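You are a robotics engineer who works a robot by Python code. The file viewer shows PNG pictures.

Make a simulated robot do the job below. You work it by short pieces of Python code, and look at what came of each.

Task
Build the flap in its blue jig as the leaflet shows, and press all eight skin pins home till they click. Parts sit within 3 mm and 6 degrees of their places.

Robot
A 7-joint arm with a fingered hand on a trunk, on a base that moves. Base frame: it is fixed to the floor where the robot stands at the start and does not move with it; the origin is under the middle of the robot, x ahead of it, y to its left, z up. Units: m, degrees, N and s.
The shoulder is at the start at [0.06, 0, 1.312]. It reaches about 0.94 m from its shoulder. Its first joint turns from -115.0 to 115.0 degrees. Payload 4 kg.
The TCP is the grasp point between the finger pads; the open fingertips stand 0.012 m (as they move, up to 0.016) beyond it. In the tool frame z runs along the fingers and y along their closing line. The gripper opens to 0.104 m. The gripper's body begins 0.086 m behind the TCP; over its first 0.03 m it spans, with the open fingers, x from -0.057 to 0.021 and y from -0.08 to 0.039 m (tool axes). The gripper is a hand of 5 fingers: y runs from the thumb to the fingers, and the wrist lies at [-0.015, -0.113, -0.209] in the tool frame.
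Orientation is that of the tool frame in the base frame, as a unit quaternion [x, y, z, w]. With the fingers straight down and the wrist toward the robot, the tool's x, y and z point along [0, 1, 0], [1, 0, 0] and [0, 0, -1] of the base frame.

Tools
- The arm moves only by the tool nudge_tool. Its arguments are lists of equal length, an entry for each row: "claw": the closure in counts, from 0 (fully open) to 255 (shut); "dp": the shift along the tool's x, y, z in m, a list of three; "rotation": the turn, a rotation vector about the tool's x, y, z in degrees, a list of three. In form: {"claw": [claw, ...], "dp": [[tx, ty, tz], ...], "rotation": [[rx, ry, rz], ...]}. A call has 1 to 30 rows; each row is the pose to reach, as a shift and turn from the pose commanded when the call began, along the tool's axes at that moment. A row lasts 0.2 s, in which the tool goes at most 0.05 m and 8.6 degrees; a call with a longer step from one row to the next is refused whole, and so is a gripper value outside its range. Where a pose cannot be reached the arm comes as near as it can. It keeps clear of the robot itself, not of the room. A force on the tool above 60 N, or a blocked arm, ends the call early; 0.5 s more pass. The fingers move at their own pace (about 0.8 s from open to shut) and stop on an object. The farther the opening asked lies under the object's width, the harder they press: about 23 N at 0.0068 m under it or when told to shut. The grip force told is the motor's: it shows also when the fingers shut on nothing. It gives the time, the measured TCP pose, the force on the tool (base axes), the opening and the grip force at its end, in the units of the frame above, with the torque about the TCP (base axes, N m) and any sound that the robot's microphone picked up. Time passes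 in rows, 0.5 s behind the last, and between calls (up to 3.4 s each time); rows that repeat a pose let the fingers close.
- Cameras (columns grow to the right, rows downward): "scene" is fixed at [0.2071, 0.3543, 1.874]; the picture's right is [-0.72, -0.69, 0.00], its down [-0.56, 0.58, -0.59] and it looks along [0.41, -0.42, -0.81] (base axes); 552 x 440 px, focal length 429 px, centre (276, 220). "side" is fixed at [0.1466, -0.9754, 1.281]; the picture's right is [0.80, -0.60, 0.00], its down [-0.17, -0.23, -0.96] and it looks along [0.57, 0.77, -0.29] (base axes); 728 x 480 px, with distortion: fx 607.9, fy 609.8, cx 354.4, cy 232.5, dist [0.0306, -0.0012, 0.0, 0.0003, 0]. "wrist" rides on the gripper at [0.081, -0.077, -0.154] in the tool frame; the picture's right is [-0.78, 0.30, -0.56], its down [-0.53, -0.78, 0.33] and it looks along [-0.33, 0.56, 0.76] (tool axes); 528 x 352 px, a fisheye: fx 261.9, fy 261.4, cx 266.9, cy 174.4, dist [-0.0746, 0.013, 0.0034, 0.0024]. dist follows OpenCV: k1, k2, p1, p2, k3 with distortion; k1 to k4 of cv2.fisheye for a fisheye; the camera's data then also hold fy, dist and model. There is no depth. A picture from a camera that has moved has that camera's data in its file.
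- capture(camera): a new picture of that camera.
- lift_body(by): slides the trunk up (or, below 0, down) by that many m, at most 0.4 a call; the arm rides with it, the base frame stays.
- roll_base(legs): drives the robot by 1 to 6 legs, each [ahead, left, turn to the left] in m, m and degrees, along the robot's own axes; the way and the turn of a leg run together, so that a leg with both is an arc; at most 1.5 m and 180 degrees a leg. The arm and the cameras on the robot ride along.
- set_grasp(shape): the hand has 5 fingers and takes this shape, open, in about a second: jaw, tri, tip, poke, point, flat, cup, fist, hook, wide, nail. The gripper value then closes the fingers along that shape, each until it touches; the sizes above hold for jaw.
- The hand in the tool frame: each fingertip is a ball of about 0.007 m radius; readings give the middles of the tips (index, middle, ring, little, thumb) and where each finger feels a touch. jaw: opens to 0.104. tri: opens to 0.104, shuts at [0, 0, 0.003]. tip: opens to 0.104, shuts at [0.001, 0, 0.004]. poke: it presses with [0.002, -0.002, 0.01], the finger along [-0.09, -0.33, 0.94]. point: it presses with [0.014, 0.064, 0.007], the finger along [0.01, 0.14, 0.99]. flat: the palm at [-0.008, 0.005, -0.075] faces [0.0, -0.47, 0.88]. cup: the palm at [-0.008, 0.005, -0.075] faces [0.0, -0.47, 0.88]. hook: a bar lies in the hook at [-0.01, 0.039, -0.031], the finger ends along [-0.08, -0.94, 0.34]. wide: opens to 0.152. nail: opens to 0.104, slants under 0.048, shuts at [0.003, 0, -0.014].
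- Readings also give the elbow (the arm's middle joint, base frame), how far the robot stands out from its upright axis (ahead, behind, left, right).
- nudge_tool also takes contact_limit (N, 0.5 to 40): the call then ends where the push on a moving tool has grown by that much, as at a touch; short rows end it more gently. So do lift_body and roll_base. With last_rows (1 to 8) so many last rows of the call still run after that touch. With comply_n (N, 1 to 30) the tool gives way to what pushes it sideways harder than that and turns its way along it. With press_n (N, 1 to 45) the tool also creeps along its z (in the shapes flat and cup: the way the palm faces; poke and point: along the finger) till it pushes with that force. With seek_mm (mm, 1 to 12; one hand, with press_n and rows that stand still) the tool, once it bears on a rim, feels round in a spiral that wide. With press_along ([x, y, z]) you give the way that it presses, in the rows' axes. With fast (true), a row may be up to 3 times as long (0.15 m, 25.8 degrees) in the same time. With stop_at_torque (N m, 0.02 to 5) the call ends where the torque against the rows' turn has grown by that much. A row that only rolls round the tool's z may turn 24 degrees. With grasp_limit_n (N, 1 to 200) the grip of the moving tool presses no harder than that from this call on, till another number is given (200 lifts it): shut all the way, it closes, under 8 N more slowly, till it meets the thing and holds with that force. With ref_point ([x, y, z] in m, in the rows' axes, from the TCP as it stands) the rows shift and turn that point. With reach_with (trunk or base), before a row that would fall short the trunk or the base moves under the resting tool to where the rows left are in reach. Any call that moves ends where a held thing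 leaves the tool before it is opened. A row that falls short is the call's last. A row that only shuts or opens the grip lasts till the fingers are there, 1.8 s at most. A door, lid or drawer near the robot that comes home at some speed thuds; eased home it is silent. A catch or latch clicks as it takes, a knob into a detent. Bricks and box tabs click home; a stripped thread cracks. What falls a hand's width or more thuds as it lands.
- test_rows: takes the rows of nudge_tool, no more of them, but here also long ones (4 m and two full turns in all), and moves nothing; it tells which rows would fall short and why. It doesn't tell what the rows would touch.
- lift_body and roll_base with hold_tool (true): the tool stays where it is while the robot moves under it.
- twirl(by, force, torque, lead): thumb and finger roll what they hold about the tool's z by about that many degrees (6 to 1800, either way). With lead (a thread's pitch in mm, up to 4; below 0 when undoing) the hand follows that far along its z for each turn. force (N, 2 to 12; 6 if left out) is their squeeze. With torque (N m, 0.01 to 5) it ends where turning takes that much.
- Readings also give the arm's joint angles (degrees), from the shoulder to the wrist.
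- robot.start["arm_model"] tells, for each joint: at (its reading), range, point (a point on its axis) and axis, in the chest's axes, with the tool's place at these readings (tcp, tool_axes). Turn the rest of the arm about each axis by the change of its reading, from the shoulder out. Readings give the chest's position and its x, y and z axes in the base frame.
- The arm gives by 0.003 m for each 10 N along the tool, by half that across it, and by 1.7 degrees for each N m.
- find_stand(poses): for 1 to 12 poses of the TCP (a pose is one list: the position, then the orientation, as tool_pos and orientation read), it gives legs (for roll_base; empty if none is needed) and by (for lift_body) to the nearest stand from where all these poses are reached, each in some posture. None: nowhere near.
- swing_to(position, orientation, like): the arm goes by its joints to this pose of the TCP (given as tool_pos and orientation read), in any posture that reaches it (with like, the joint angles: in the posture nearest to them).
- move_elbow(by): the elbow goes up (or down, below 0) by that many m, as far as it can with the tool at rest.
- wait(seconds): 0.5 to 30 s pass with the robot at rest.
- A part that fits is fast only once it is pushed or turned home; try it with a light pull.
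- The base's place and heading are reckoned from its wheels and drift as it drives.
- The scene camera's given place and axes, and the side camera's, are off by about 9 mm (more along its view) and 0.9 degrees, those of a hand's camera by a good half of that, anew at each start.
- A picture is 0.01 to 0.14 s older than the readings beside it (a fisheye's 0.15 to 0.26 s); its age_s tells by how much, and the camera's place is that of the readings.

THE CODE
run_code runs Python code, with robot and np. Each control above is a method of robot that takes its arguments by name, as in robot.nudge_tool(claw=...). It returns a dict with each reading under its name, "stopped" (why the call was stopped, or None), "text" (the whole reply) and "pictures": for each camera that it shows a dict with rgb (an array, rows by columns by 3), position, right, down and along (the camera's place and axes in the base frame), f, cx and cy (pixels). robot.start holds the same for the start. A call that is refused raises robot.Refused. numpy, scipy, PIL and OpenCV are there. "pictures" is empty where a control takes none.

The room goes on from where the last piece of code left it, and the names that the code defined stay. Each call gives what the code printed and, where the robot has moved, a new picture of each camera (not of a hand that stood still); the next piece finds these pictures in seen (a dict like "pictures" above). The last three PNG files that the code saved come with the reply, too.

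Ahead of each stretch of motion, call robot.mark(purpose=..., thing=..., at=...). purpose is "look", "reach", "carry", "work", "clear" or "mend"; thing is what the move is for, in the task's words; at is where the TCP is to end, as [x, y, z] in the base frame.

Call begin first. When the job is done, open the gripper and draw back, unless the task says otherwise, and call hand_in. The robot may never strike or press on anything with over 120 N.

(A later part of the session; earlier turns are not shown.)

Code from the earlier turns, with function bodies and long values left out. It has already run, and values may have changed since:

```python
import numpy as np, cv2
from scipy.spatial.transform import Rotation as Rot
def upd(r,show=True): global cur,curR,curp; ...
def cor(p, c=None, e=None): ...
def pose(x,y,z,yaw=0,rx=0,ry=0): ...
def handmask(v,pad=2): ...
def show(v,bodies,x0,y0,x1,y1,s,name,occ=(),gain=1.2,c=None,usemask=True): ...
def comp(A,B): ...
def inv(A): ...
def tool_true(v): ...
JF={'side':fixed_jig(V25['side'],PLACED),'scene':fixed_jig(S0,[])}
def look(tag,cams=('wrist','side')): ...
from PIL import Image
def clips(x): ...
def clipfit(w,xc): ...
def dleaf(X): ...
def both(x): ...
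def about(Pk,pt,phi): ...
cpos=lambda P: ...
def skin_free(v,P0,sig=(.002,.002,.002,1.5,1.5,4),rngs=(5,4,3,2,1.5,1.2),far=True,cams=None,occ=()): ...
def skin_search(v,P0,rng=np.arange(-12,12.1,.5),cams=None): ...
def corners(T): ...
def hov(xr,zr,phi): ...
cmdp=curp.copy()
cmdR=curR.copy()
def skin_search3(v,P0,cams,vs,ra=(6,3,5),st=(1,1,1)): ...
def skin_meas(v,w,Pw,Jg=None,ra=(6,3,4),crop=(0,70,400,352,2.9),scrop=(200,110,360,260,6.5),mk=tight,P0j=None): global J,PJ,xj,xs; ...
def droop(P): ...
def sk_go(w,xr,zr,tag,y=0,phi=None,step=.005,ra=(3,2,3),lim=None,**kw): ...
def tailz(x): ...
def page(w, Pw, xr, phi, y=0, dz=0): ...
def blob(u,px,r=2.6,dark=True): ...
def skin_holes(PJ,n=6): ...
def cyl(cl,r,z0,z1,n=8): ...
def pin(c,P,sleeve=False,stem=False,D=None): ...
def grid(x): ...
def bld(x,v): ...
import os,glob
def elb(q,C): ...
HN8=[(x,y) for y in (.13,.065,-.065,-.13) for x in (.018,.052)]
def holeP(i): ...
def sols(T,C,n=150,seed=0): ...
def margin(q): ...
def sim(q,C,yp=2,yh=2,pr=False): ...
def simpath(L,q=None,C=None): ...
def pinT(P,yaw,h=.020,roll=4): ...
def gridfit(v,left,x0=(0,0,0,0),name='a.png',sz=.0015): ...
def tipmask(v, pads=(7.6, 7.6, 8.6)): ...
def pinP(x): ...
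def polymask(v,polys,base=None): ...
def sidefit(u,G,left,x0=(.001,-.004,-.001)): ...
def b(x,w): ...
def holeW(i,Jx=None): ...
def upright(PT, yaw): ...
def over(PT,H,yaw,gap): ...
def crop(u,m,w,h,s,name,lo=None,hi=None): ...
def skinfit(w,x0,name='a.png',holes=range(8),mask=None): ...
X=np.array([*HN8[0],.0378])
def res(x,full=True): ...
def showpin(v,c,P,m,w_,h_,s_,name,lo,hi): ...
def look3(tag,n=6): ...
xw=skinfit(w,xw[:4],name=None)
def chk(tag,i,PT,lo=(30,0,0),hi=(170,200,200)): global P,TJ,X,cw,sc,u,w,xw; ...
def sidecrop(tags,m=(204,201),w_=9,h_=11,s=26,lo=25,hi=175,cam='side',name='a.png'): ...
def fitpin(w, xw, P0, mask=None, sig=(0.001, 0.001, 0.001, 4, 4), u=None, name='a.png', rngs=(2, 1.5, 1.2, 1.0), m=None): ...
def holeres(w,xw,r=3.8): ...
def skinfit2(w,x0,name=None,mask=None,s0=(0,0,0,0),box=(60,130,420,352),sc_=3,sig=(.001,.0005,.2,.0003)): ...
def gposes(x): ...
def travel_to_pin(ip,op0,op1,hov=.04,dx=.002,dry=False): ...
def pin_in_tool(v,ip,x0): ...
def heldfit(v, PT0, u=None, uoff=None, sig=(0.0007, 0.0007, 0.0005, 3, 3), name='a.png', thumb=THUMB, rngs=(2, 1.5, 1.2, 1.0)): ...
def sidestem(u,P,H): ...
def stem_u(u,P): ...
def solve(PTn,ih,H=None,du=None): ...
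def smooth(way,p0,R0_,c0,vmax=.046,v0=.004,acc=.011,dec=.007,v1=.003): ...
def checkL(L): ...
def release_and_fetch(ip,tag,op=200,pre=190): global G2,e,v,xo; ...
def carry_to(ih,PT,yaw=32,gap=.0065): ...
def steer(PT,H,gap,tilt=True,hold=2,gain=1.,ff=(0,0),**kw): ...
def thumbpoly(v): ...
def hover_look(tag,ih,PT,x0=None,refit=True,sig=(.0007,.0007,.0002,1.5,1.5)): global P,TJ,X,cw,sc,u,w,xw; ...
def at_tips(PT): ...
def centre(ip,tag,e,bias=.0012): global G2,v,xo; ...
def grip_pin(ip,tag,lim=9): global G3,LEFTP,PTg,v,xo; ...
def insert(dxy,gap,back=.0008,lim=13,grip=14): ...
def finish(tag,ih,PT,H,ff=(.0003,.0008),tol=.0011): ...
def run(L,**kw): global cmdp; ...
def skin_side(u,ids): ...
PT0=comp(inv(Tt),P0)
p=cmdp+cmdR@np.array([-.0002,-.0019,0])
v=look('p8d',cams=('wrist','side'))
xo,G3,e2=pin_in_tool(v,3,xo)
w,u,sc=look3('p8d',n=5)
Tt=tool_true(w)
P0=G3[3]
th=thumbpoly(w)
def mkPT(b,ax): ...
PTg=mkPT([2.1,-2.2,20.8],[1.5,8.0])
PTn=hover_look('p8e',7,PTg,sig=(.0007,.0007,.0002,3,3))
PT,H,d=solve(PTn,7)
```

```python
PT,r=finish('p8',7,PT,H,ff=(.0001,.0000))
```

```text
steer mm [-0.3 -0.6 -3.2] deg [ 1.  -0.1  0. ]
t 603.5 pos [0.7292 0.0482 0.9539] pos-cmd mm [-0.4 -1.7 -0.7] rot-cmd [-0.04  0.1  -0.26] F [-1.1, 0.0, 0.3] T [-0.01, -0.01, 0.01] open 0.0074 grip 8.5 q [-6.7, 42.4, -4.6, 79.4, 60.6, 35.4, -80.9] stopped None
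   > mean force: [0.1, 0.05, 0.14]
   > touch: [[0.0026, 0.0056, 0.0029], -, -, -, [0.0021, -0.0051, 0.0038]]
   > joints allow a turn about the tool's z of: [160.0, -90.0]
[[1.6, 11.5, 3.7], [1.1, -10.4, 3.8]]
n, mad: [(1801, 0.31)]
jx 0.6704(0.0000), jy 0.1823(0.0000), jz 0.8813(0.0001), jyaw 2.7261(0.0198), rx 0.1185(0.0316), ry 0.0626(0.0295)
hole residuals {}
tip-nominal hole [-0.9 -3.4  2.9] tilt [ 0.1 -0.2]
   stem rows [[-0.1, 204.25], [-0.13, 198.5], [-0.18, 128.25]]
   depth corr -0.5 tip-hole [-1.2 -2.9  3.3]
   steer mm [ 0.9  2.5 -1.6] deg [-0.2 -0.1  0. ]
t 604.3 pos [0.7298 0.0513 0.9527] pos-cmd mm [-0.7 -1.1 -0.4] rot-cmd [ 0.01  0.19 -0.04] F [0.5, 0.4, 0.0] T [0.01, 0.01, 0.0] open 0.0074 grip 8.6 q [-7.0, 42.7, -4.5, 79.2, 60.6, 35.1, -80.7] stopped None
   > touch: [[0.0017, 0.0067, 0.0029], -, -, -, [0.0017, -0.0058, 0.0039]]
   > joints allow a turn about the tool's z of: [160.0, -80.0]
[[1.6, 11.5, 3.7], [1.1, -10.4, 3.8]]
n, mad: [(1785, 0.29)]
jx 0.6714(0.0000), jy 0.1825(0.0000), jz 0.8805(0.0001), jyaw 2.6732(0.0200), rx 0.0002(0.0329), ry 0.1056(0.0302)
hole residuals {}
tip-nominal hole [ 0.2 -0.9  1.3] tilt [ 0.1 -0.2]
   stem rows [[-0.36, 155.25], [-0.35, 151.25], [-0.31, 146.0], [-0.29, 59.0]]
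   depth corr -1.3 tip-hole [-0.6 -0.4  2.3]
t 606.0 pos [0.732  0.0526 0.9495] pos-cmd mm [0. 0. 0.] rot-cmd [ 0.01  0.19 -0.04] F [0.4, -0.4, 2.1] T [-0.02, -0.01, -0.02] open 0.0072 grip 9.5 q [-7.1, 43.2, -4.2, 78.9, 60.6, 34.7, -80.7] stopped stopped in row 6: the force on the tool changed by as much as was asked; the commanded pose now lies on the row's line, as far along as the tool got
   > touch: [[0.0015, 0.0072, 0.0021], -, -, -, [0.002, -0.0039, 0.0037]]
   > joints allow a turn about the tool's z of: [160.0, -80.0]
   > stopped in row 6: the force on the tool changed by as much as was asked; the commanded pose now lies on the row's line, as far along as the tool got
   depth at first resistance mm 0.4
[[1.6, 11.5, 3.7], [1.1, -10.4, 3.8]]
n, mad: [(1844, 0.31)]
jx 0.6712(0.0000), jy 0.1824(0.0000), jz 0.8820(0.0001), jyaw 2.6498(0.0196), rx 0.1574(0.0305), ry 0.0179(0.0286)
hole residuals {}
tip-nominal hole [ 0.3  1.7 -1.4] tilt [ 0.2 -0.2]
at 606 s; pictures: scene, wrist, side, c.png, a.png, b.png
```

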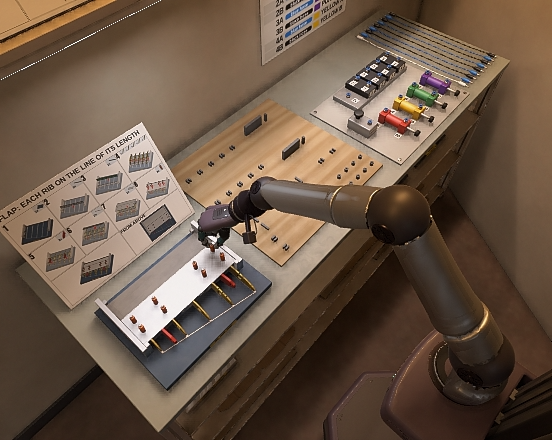

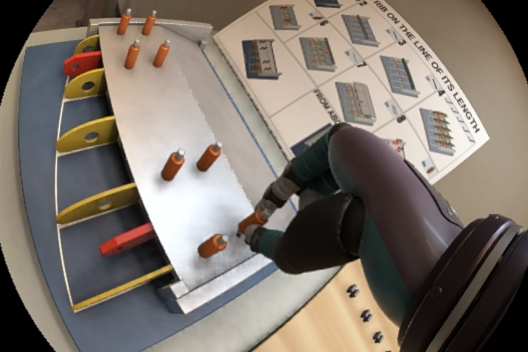

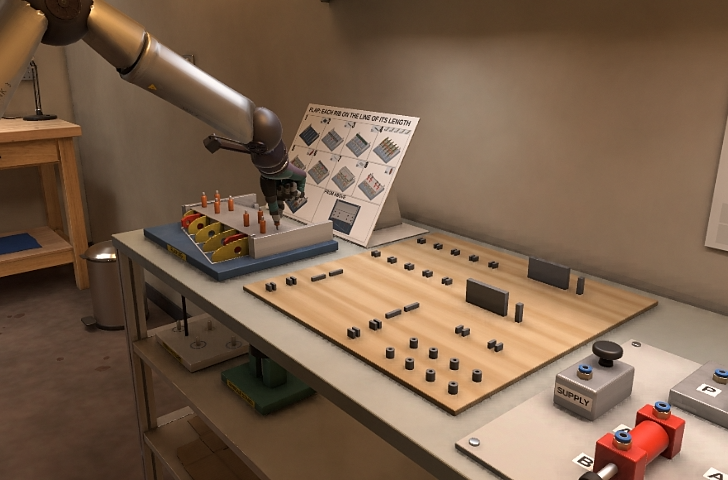

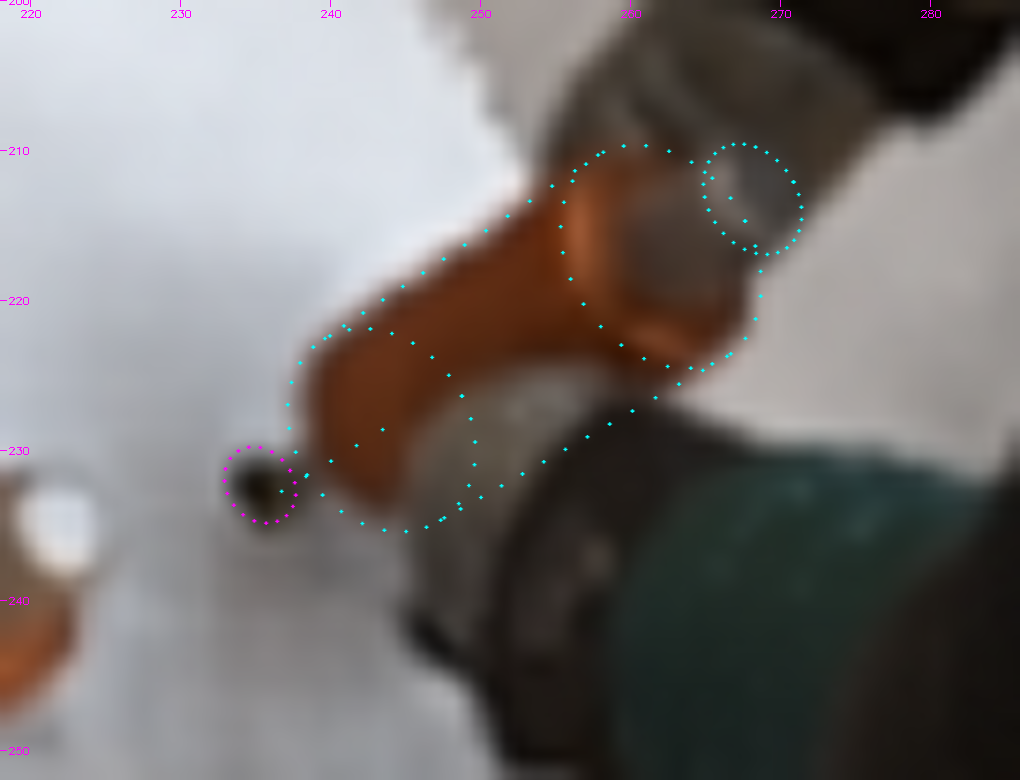

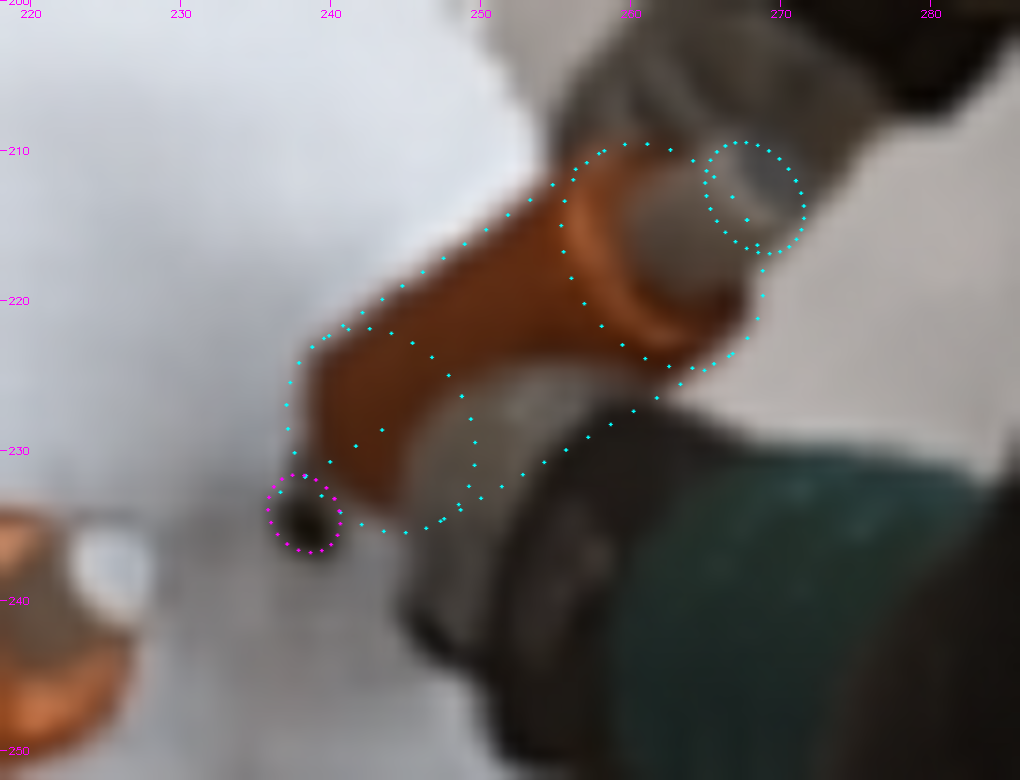

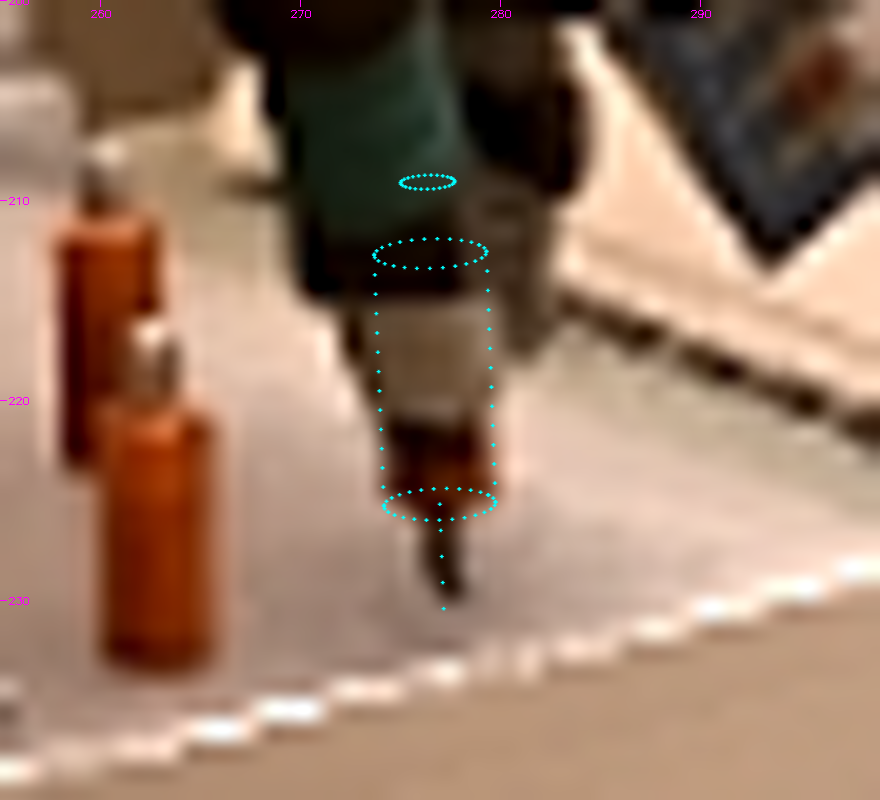

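```python
PTn=hover_look('p8g',7,PT,x0=xw[:4],refit=True,sig=(.0005,.0005,.0002,2,2)); PT2,H,d=solve(PTn,7,H=H); print((H-X)*1e3, (cmdp-curp)*1e3)
```

```text
[[1.6, 11.5, 3.7], [1.1, -10.4, 3.8]]
n, mad: [(33, 0.19)]
x 0.7298(0.0004), y 0.0566(0.0002), z 0.9291(0.0002), rx -0.3815(0.6129), ry 0.3869(0.9561)
   in tool: bottom [ 2.4 -2.2 20.9] axis [2.4 9.1] tip [ 1.9 -3.9 31.7]
n, mad: [(1833, 0.31)]
jx 0.6712(0.0000), jy 0.1823(0.0000), jz 0.8821(0.0001), jyaw 2.6426(0.0196), rx 0.1669(0.0307), ry 0.0263(0.0287)
hole residuals {}
tip-nominal hole [ 0.7  1.6 -1.4] tilt [0.4 0.5]
   stem rows [[-0.08, 160.75], [-0.1, 160.5], [-0.14, 142.25], [0.22, 118.0]]
   depth corr -0.1 tip-hole [ 0.6  2.1 -1.3]
[-0.015  -0.5503  0.    ] [-1.1293  0.0515  0.    ]
at 606 s; pictures: a.png, b.png
```

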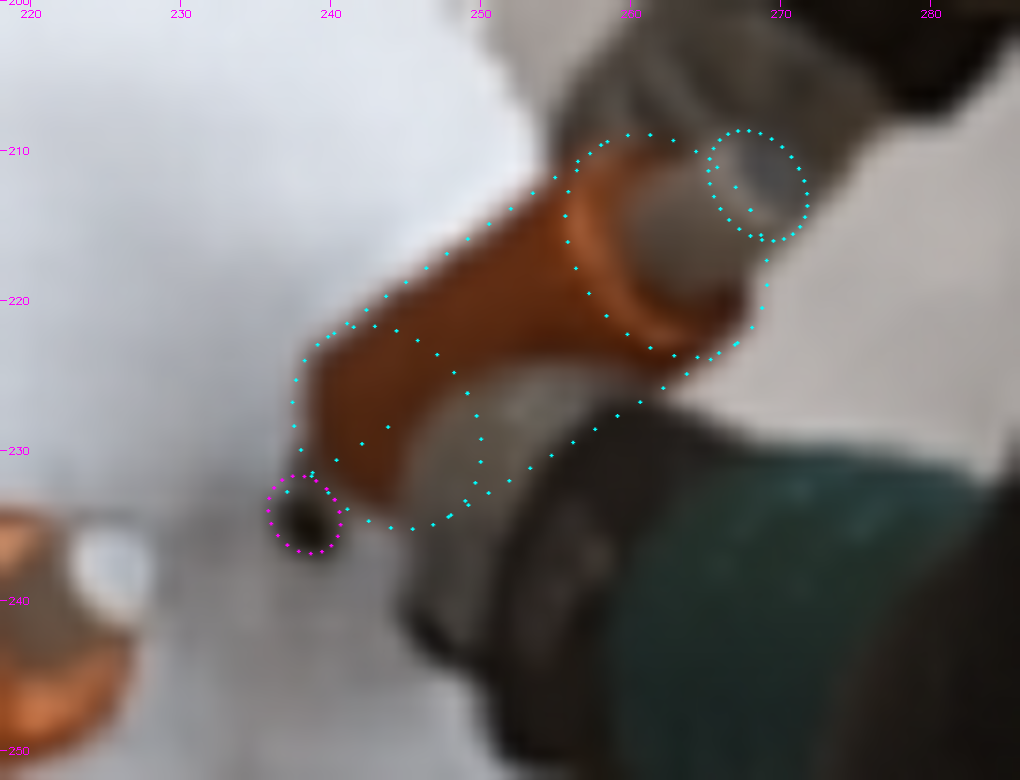

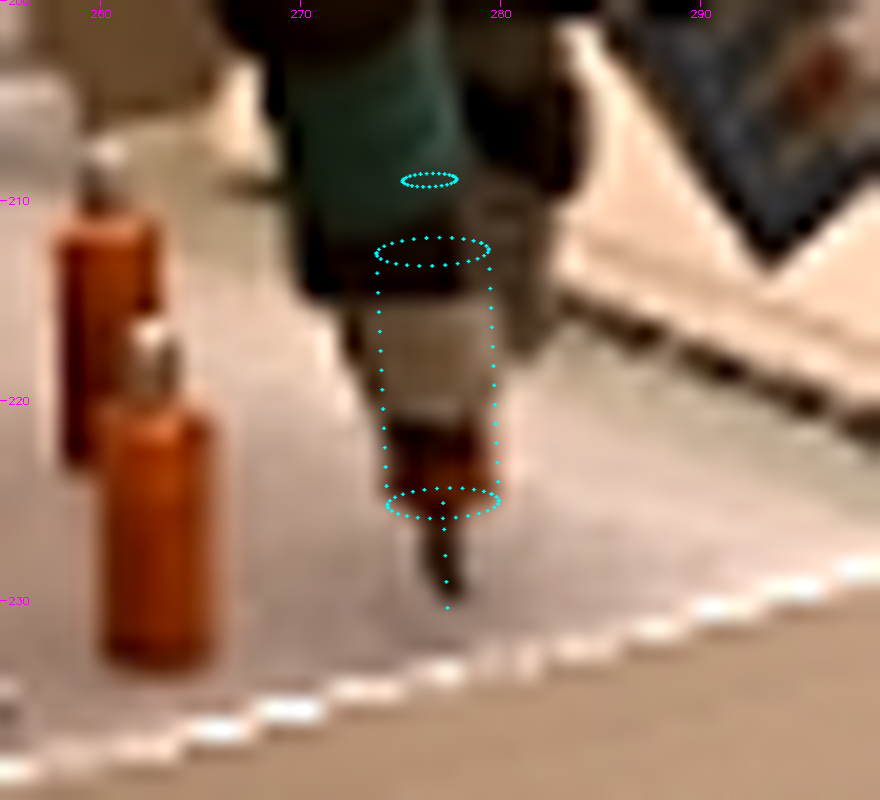

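```python
p=cmdp+np.array([.0002,-.0018,0]); robot.mark(purpose='mend',thing='skin pin',at=[float(a) for a in p])
r=run([(p*.5+cmdp*.5+[0,0,.0008],cmdR,255),(p+[0,0,.0004],cmdR,255),(p,cmdR,255),(p,cmdR,255)])
PTn=hover_look('p8g',7,PT2,x0=xw[:4],refit=True,sig=(.0005,.0005,.0002,2,2)); PT,H,d=solve(PTn,7,H=H)
```

```text
t 606.9 pos [0.7314 0.0504 0.949 ] pos-cmd mm [ 0.3 -0.5 -0.5] rot-cmd [ 0.01  0.19 -0.04] F [-0.8, -1.3, 0.3] T [0.03, 0.01, -0.01] open 0.0072 grip 9.0 q [-6.7, 43.3, -4.1, 79.0, 60.7, 34.8, -81.2] stopped None
   > touch: [[0.0023, 0.0066, 0.0033], -, -, -, [0.0023, -0.0034, 0.0035]]
   > joints allow a turn about the tool's z of: [160.0, -80.0]
[[1.6, 11.5, 3.7], [1.1, -10.4, 3.8]]
n, mad: [(34, 0.11)]
x 0.7294(0.0003), y 0.0542(0.0002), z 0.9268(0.0002), rx 0.4775(0.6054), ry 0.8033(0.7937)
   in tool: bottom [ 2.7 -2.  20.8] axis [1.3 8.9] tip [ 2.5 -3.7 31.7]
n, mad: [(1802, 0.31)]
jx 0.6702(0.0000), jy 0.1817(0.0000), jz 0.8806(0.0001), jyaw 2.5982(0.0201), rx 0.0327(0.0320), ry 0.1242(0.0298)
hole residuals {}
tip-nominal hole [ 1.1 -0.1 -2.3] tilt [ 0.7 -0.5]
   stem rows [[-0.56, 162.75], [-0.6, 158.5], [-0.46, 152.75]]
   depth corr -2.1 tip-hole [-0.1  0.3 -0.7]
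at 607 s; pictures: scene, wrist, side, a.png, b.png
```

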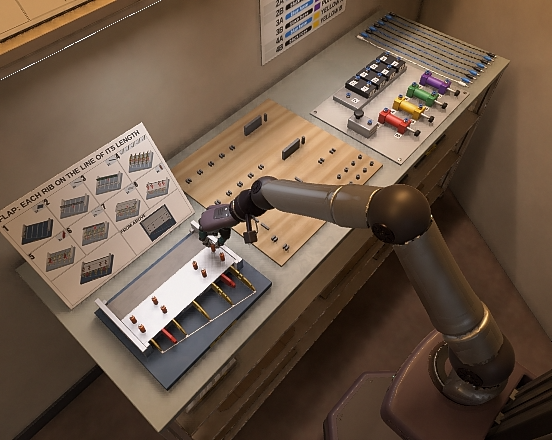

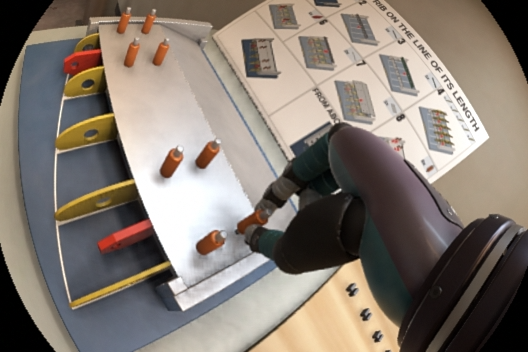

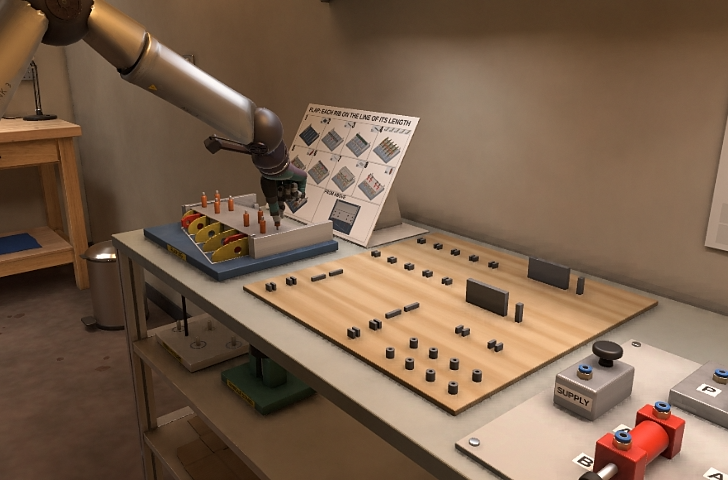

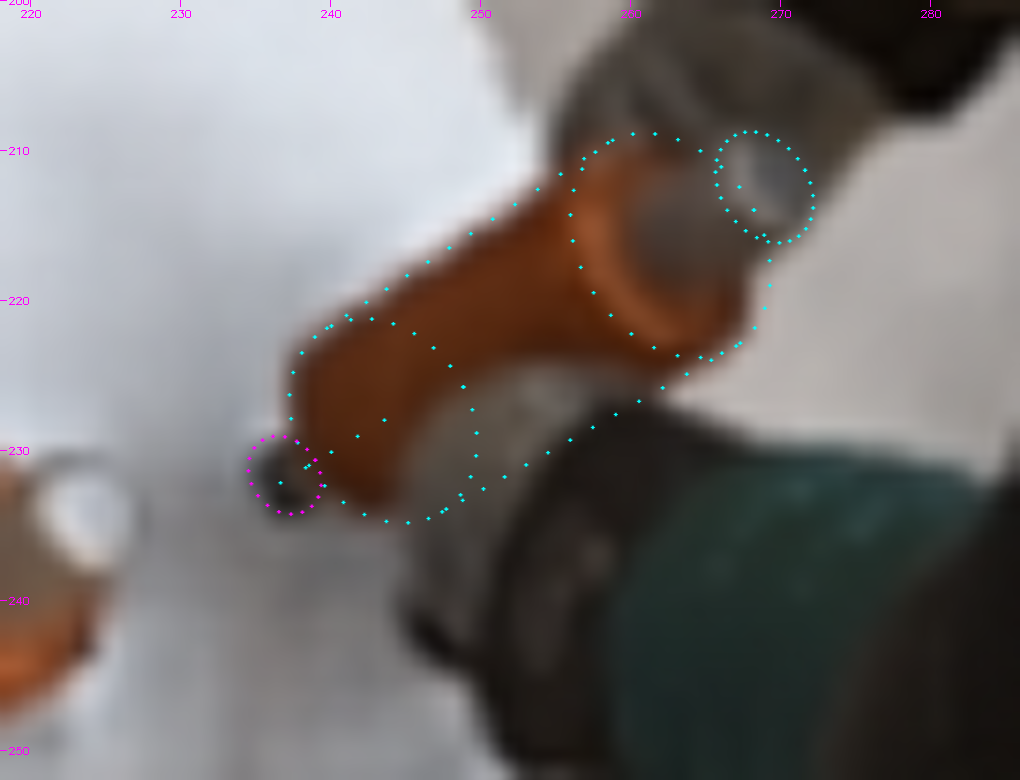

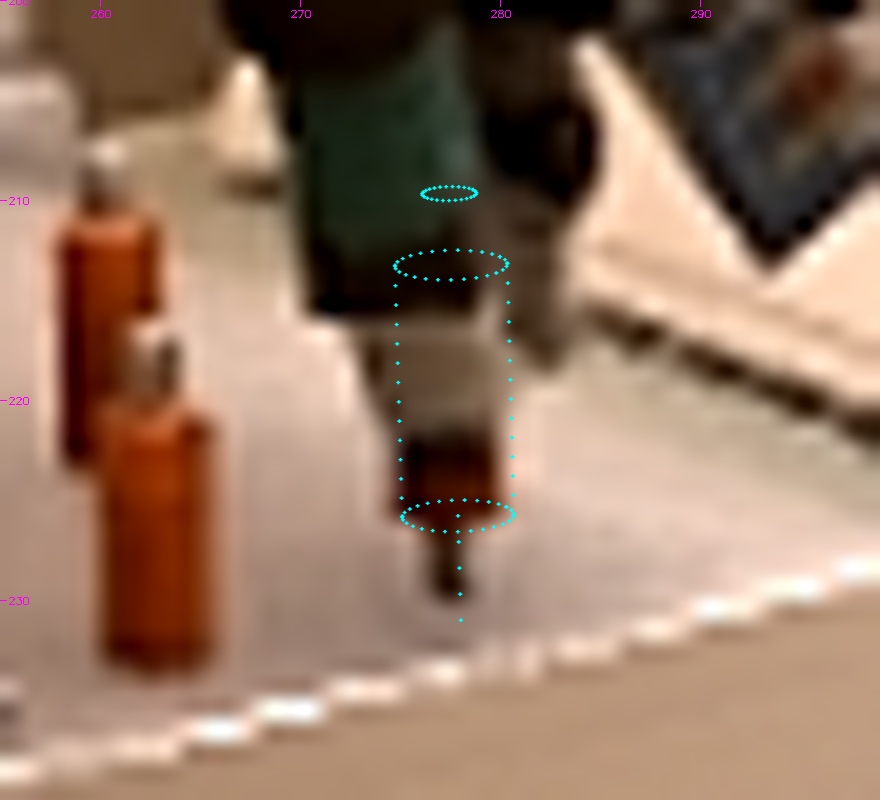

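```python
r=insert(np.array([0,-.0001]),-.0005); PTn=hover_look('p8h',7,PT,x0=xw[:4],refit=False)
```

```text
t 608.3 pos [0.7322 0.0496 0.9455] pos-cmd mm [ 1.1 -1.2  2. ] rot-cmd [ 0.11  0.14 -0.04] F [-0.9, 0.4, 4.2] T [0.0, 0.04, -0.01] open 0.0076 grip 8.6 q [-6.4, 43.6, -3.7, 79.2, 61.1, 34.4, -81.9] stopped None
   > touch: [[0.0022, 0.0067, 0.0024], -, -, -, [0.0023, -0.0042, 0.0033]]
   > joints allow a turn about the tool's z of: [160.0, -90.0]
   depth at first resistance mm 4.0
t 609.9 pos [0.7322 0.0501 0.9373] pos-cmd mm [ 1.9 -0.4  7.3] rot-cmd [ 0.03 -0.31 -0.28] F [-2.0, -1.0, 11.7] T [0.04, 0.01, 0.04] open 0.0082 grip 14.5 q [-5.7, 44.4, -2.7, 79.3, 62.0, 33.5, -83.4] stopped None
   > touch: [[0.0021, 0.0073, 0.0036], -, -, -, [0.0017, -0.0042, 0.0029]]
   > joints allow a turn about the tool's z of: [160.0, -90.0]
   > heard: snap
   depth mm 12.2
[[1.1, 10.6, 3.2], [1.5, -9.1, 1.6]]
n, mad: [(1787, 0.32)]
jx 0.6721(0.0000), jy 0.1820(0.0000), jz 0.8802(0.0001), jyaw 2.7201(0.0190), rx 0.1022(0.0294), ry -0.0169(0.0292)
hole residuals {}
tip-nominal hole [ -0.9  -1.6 -11.3] tilt [ 0.5 -0.6]
at 610 s; pictures: scene, wrist, side, a.png, b.png
```

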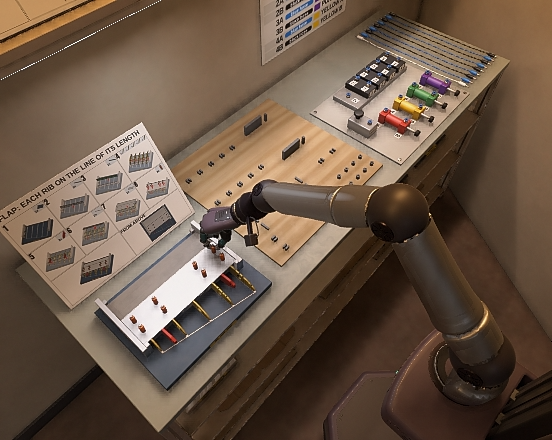

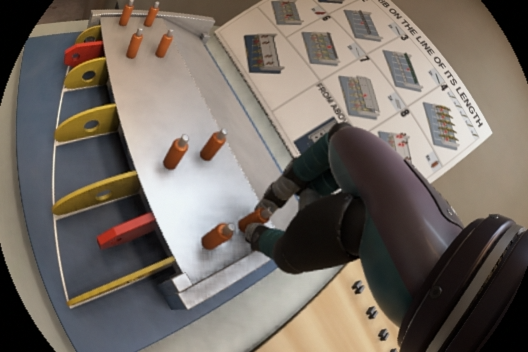

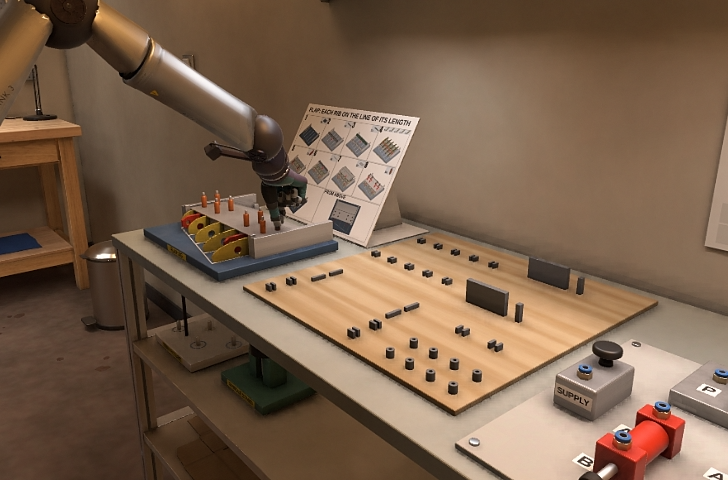

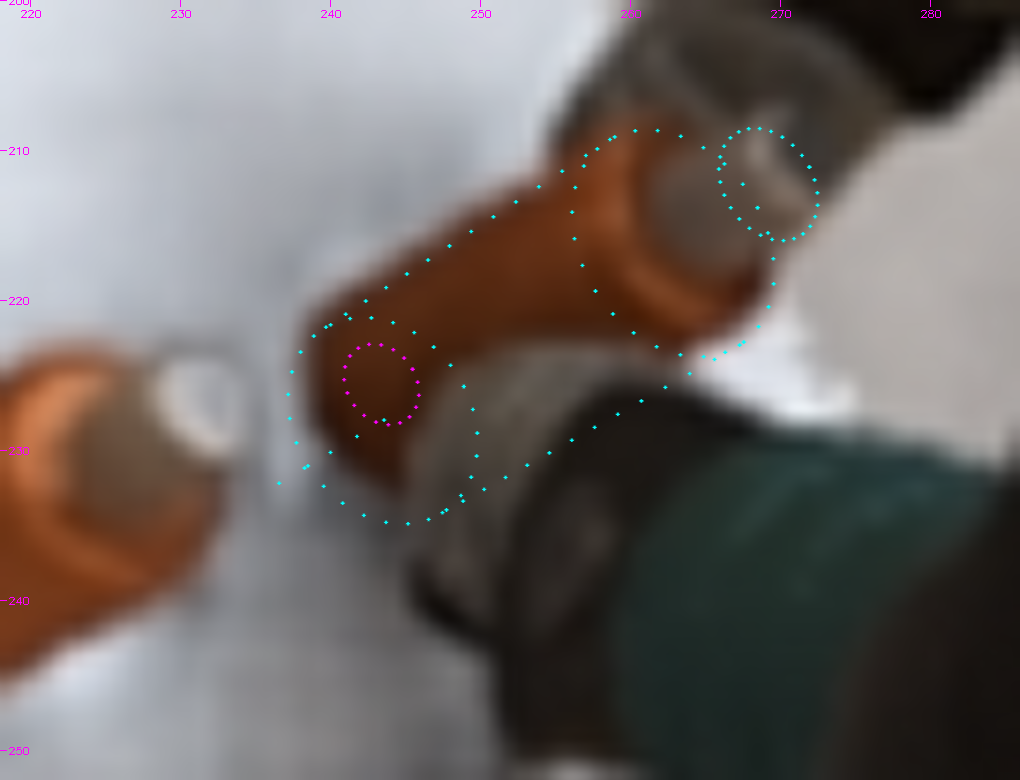

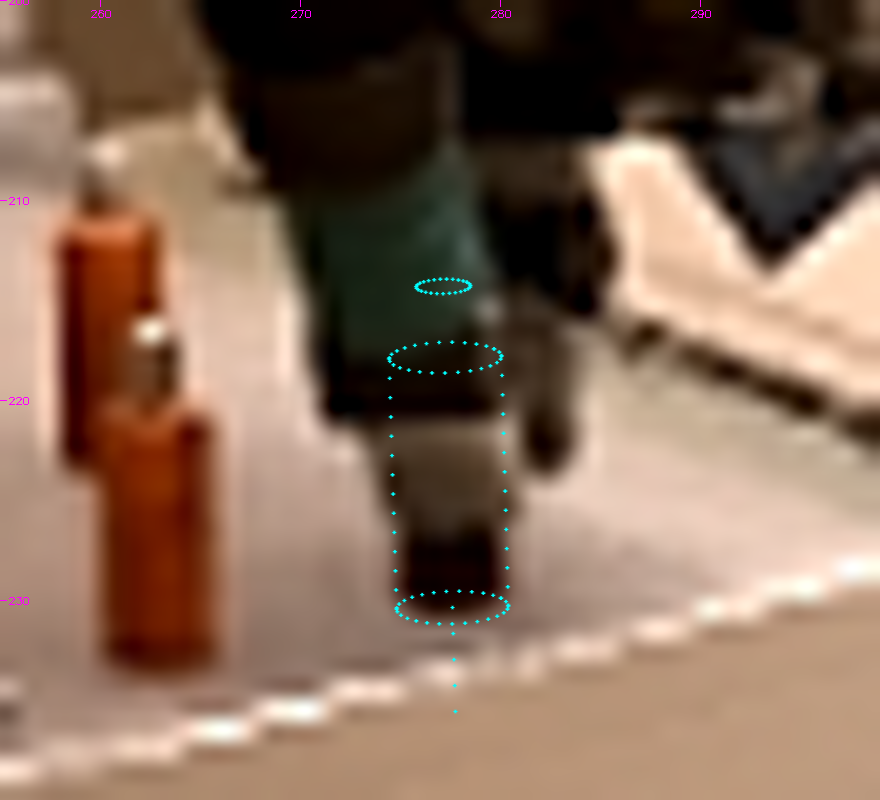

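```python
r=release_and_fetch(None,'x')
w,u,sc=look3('fin1',n=6)
Image.fromarray(w['rgb']).crop((20,0,340,352)).resize((960,1056),Image.LANCZOS).save('a.png')
Image.fromarray(u['rgb']).crop((135,170,345,290)).resize((1260,720),Image.LANCZOS).save('b.png')
Image.fromarray(sc['rgb']).crop((85,215,285,395)).resize((1100,990),Image.LANCZOS).save('c.png')
```

```text
t 611.6 pos [0.7295 0.0497 0.974 ] pos-cmd mm [-1.8 -0.6  0.7] rot-cmd [-0.14  0.14 -0.15] F [-0.3, 0.4, -0.4] T [-0.01, 0.0, -0.01] open 0.0248 grip 0.1 q [-7.3, 41.0, -5.1, 78.3, 57.8, 36.7, -77.2] stopped None
   > joints allow a turn about the tool's z of: [150.0, -80.0]
at 612 s; pictures: scene, wrist, side, a.png, b.png, c.png
```

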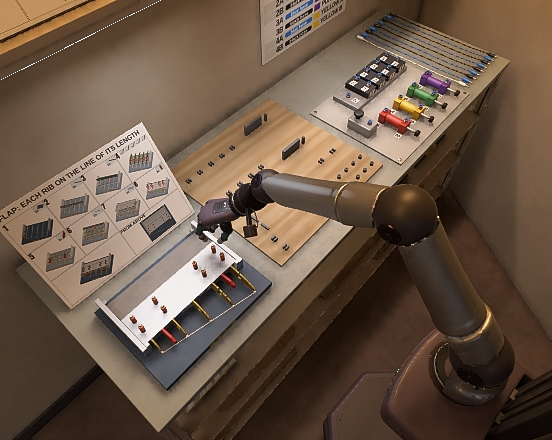

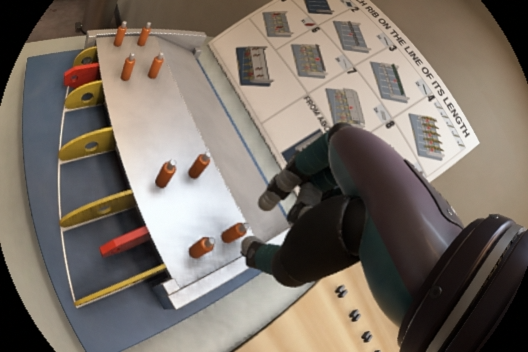

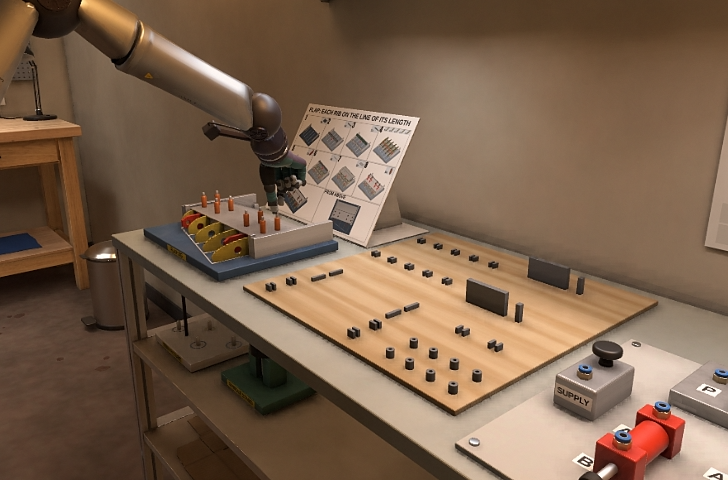

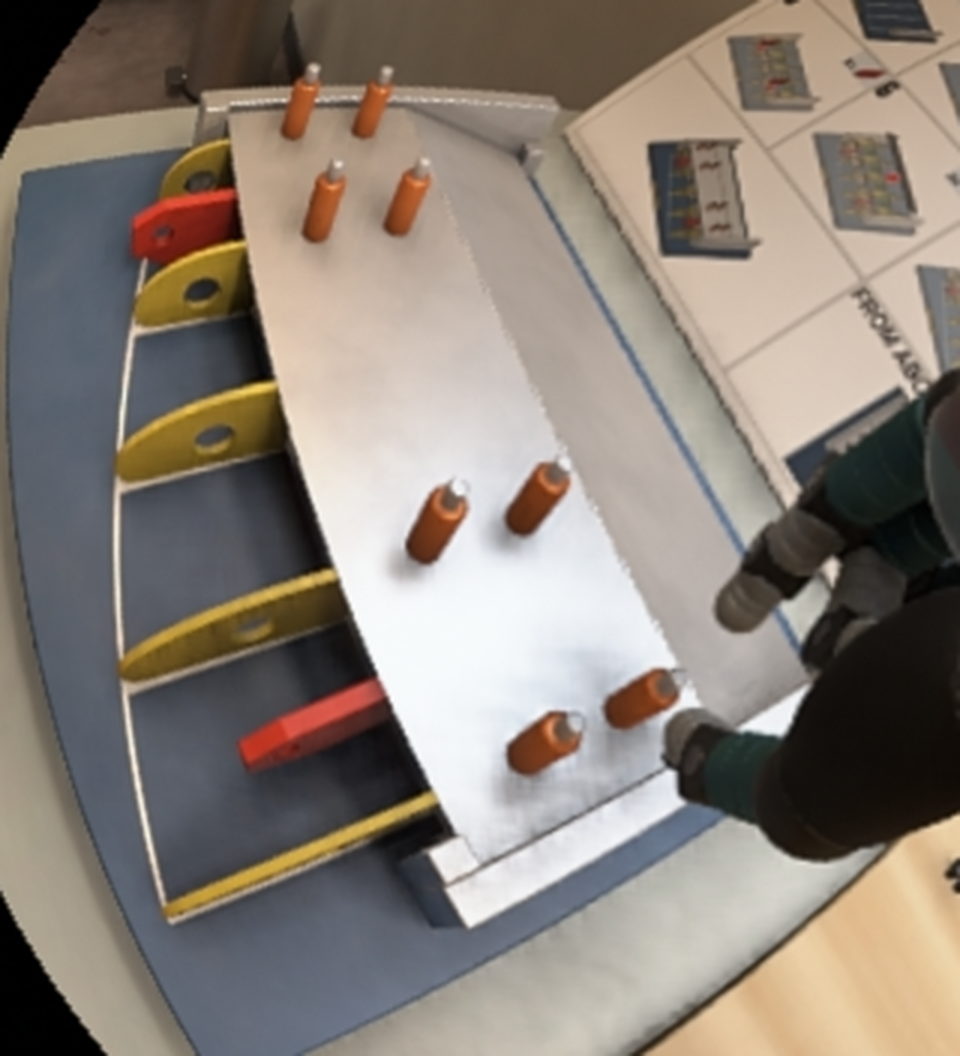

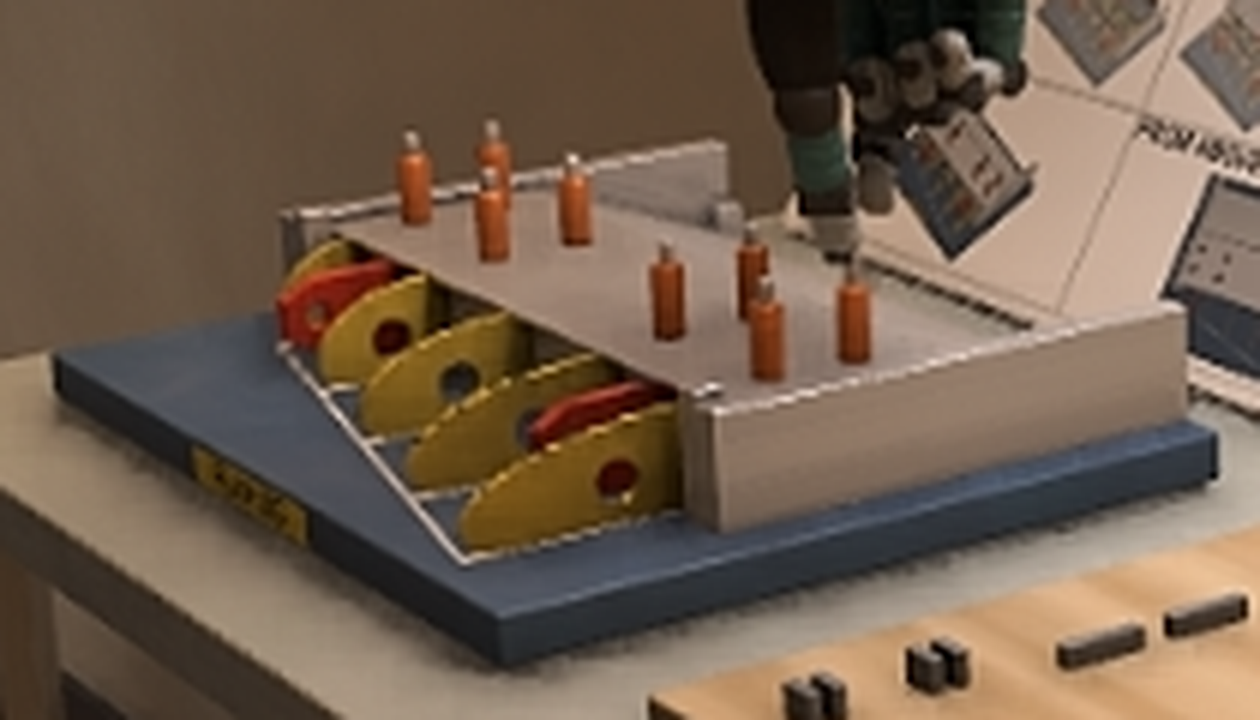

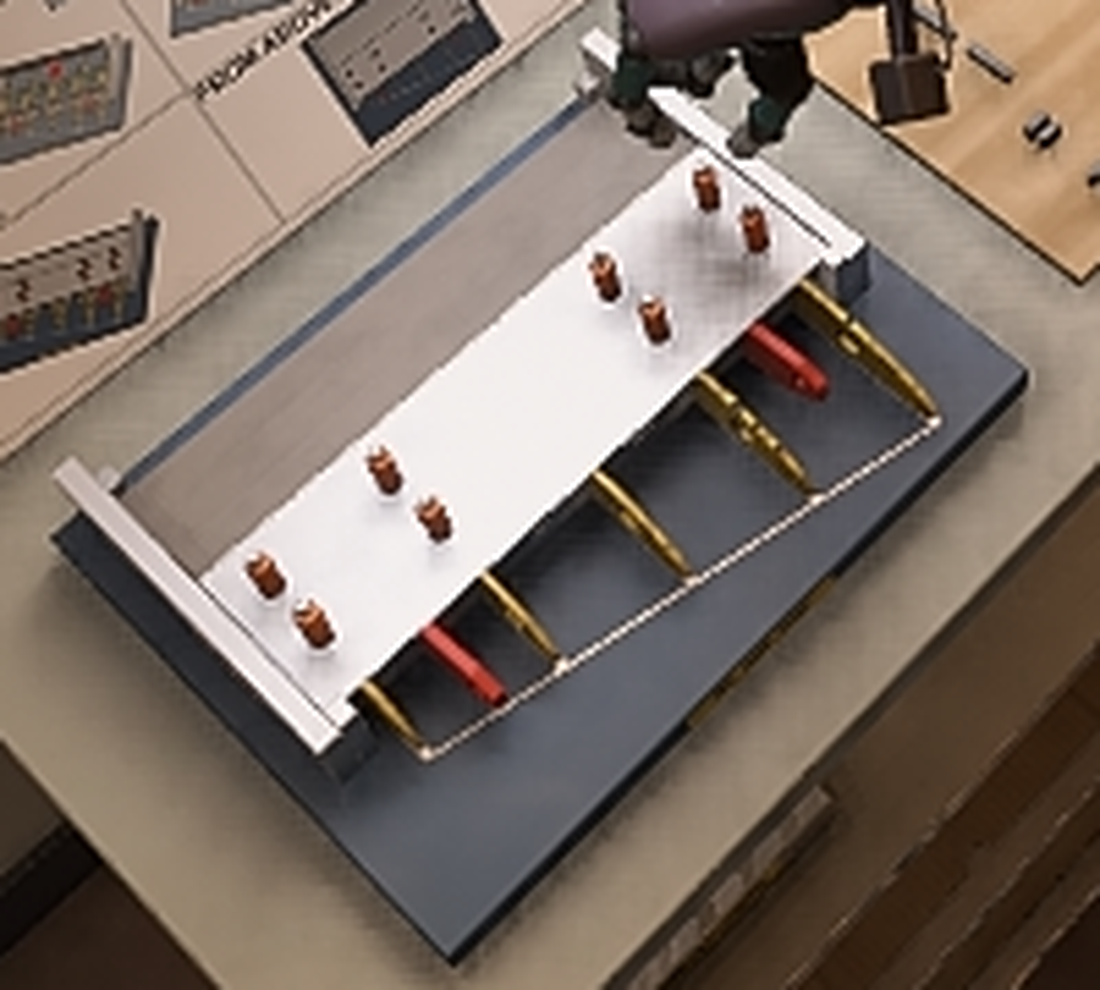

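```python
import io,contextlib
m=handmask(w)
with contextlib.redirect_stdout(io.StringIO()):
    xw=skinfit(w,xw[:4],name=None,mask=m)
w.pop('mask',None); print(np.round(xw,4))
res=[]
for ih in range(8):
    X=[HN8[ih][0],HN8[ih][1],.0378,0,0]
    u['mask']=np.zeros(u['rgb'].shape[:2],np.uint8)
    with contextlib.redirect_stdout(io.StringIO()):
        x=fitpin(w,xw,X,mask=m.copy(),u=u,name=None)
    res.append(x); print(ih,((x[:3]-X[:3])*1e3).round(1),x[3:].round(1))
u.pop('mask',None)
Jw_=pose(*xw); Js=pose(*JF['side'])
w['mask']=np.zeros(w['rgb'].shape[:2],np.uint8); u['mask']=np.zeros(u['rgb'].shape[:2],np.uint8)
show(w,[pin(cor(w),comp(Jw_,pinP(x))) for x in res],100,10,180,90,12,'a.png',usemask=False)
show(w,[pin(cor(w),comp(Jw_,pinP(x))) for x in res],145,145,260,265,9,'c.png',usemask=False)
show(u,[pin(cor(u),comp(Js,pinP(x))) for x in res],192,183,290,240,13,'b.png',usemask=False)
w.pop('mask'); u.pop('mask');
```

```text
[0.6718 0.1815 0.8859 2.6741 0.1415 0.0362]
0 [ 0.6 -0.3 -0. ] [0.6 0.8]
1 [ 0.4 -0.2 -0. ] [0.3 0.7]
2 [ 0.4 -0.2  0. ] [-0.1 -0.4]
3 [ 0.3 -0.2  0. ] [ 0.1 -0.1]
4 [-0.  0.  0.] [-0.   1.4]
5 [ 0.2 -0.2  0.1] [-0.3 -0.3]
6 [0.2 0.2 0.1] [-0.   0.8]
7 [-0.3 -0.1  0.3] [1.1 0.8]
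at 612 s; pictures: a.png, c.png, b.png
```

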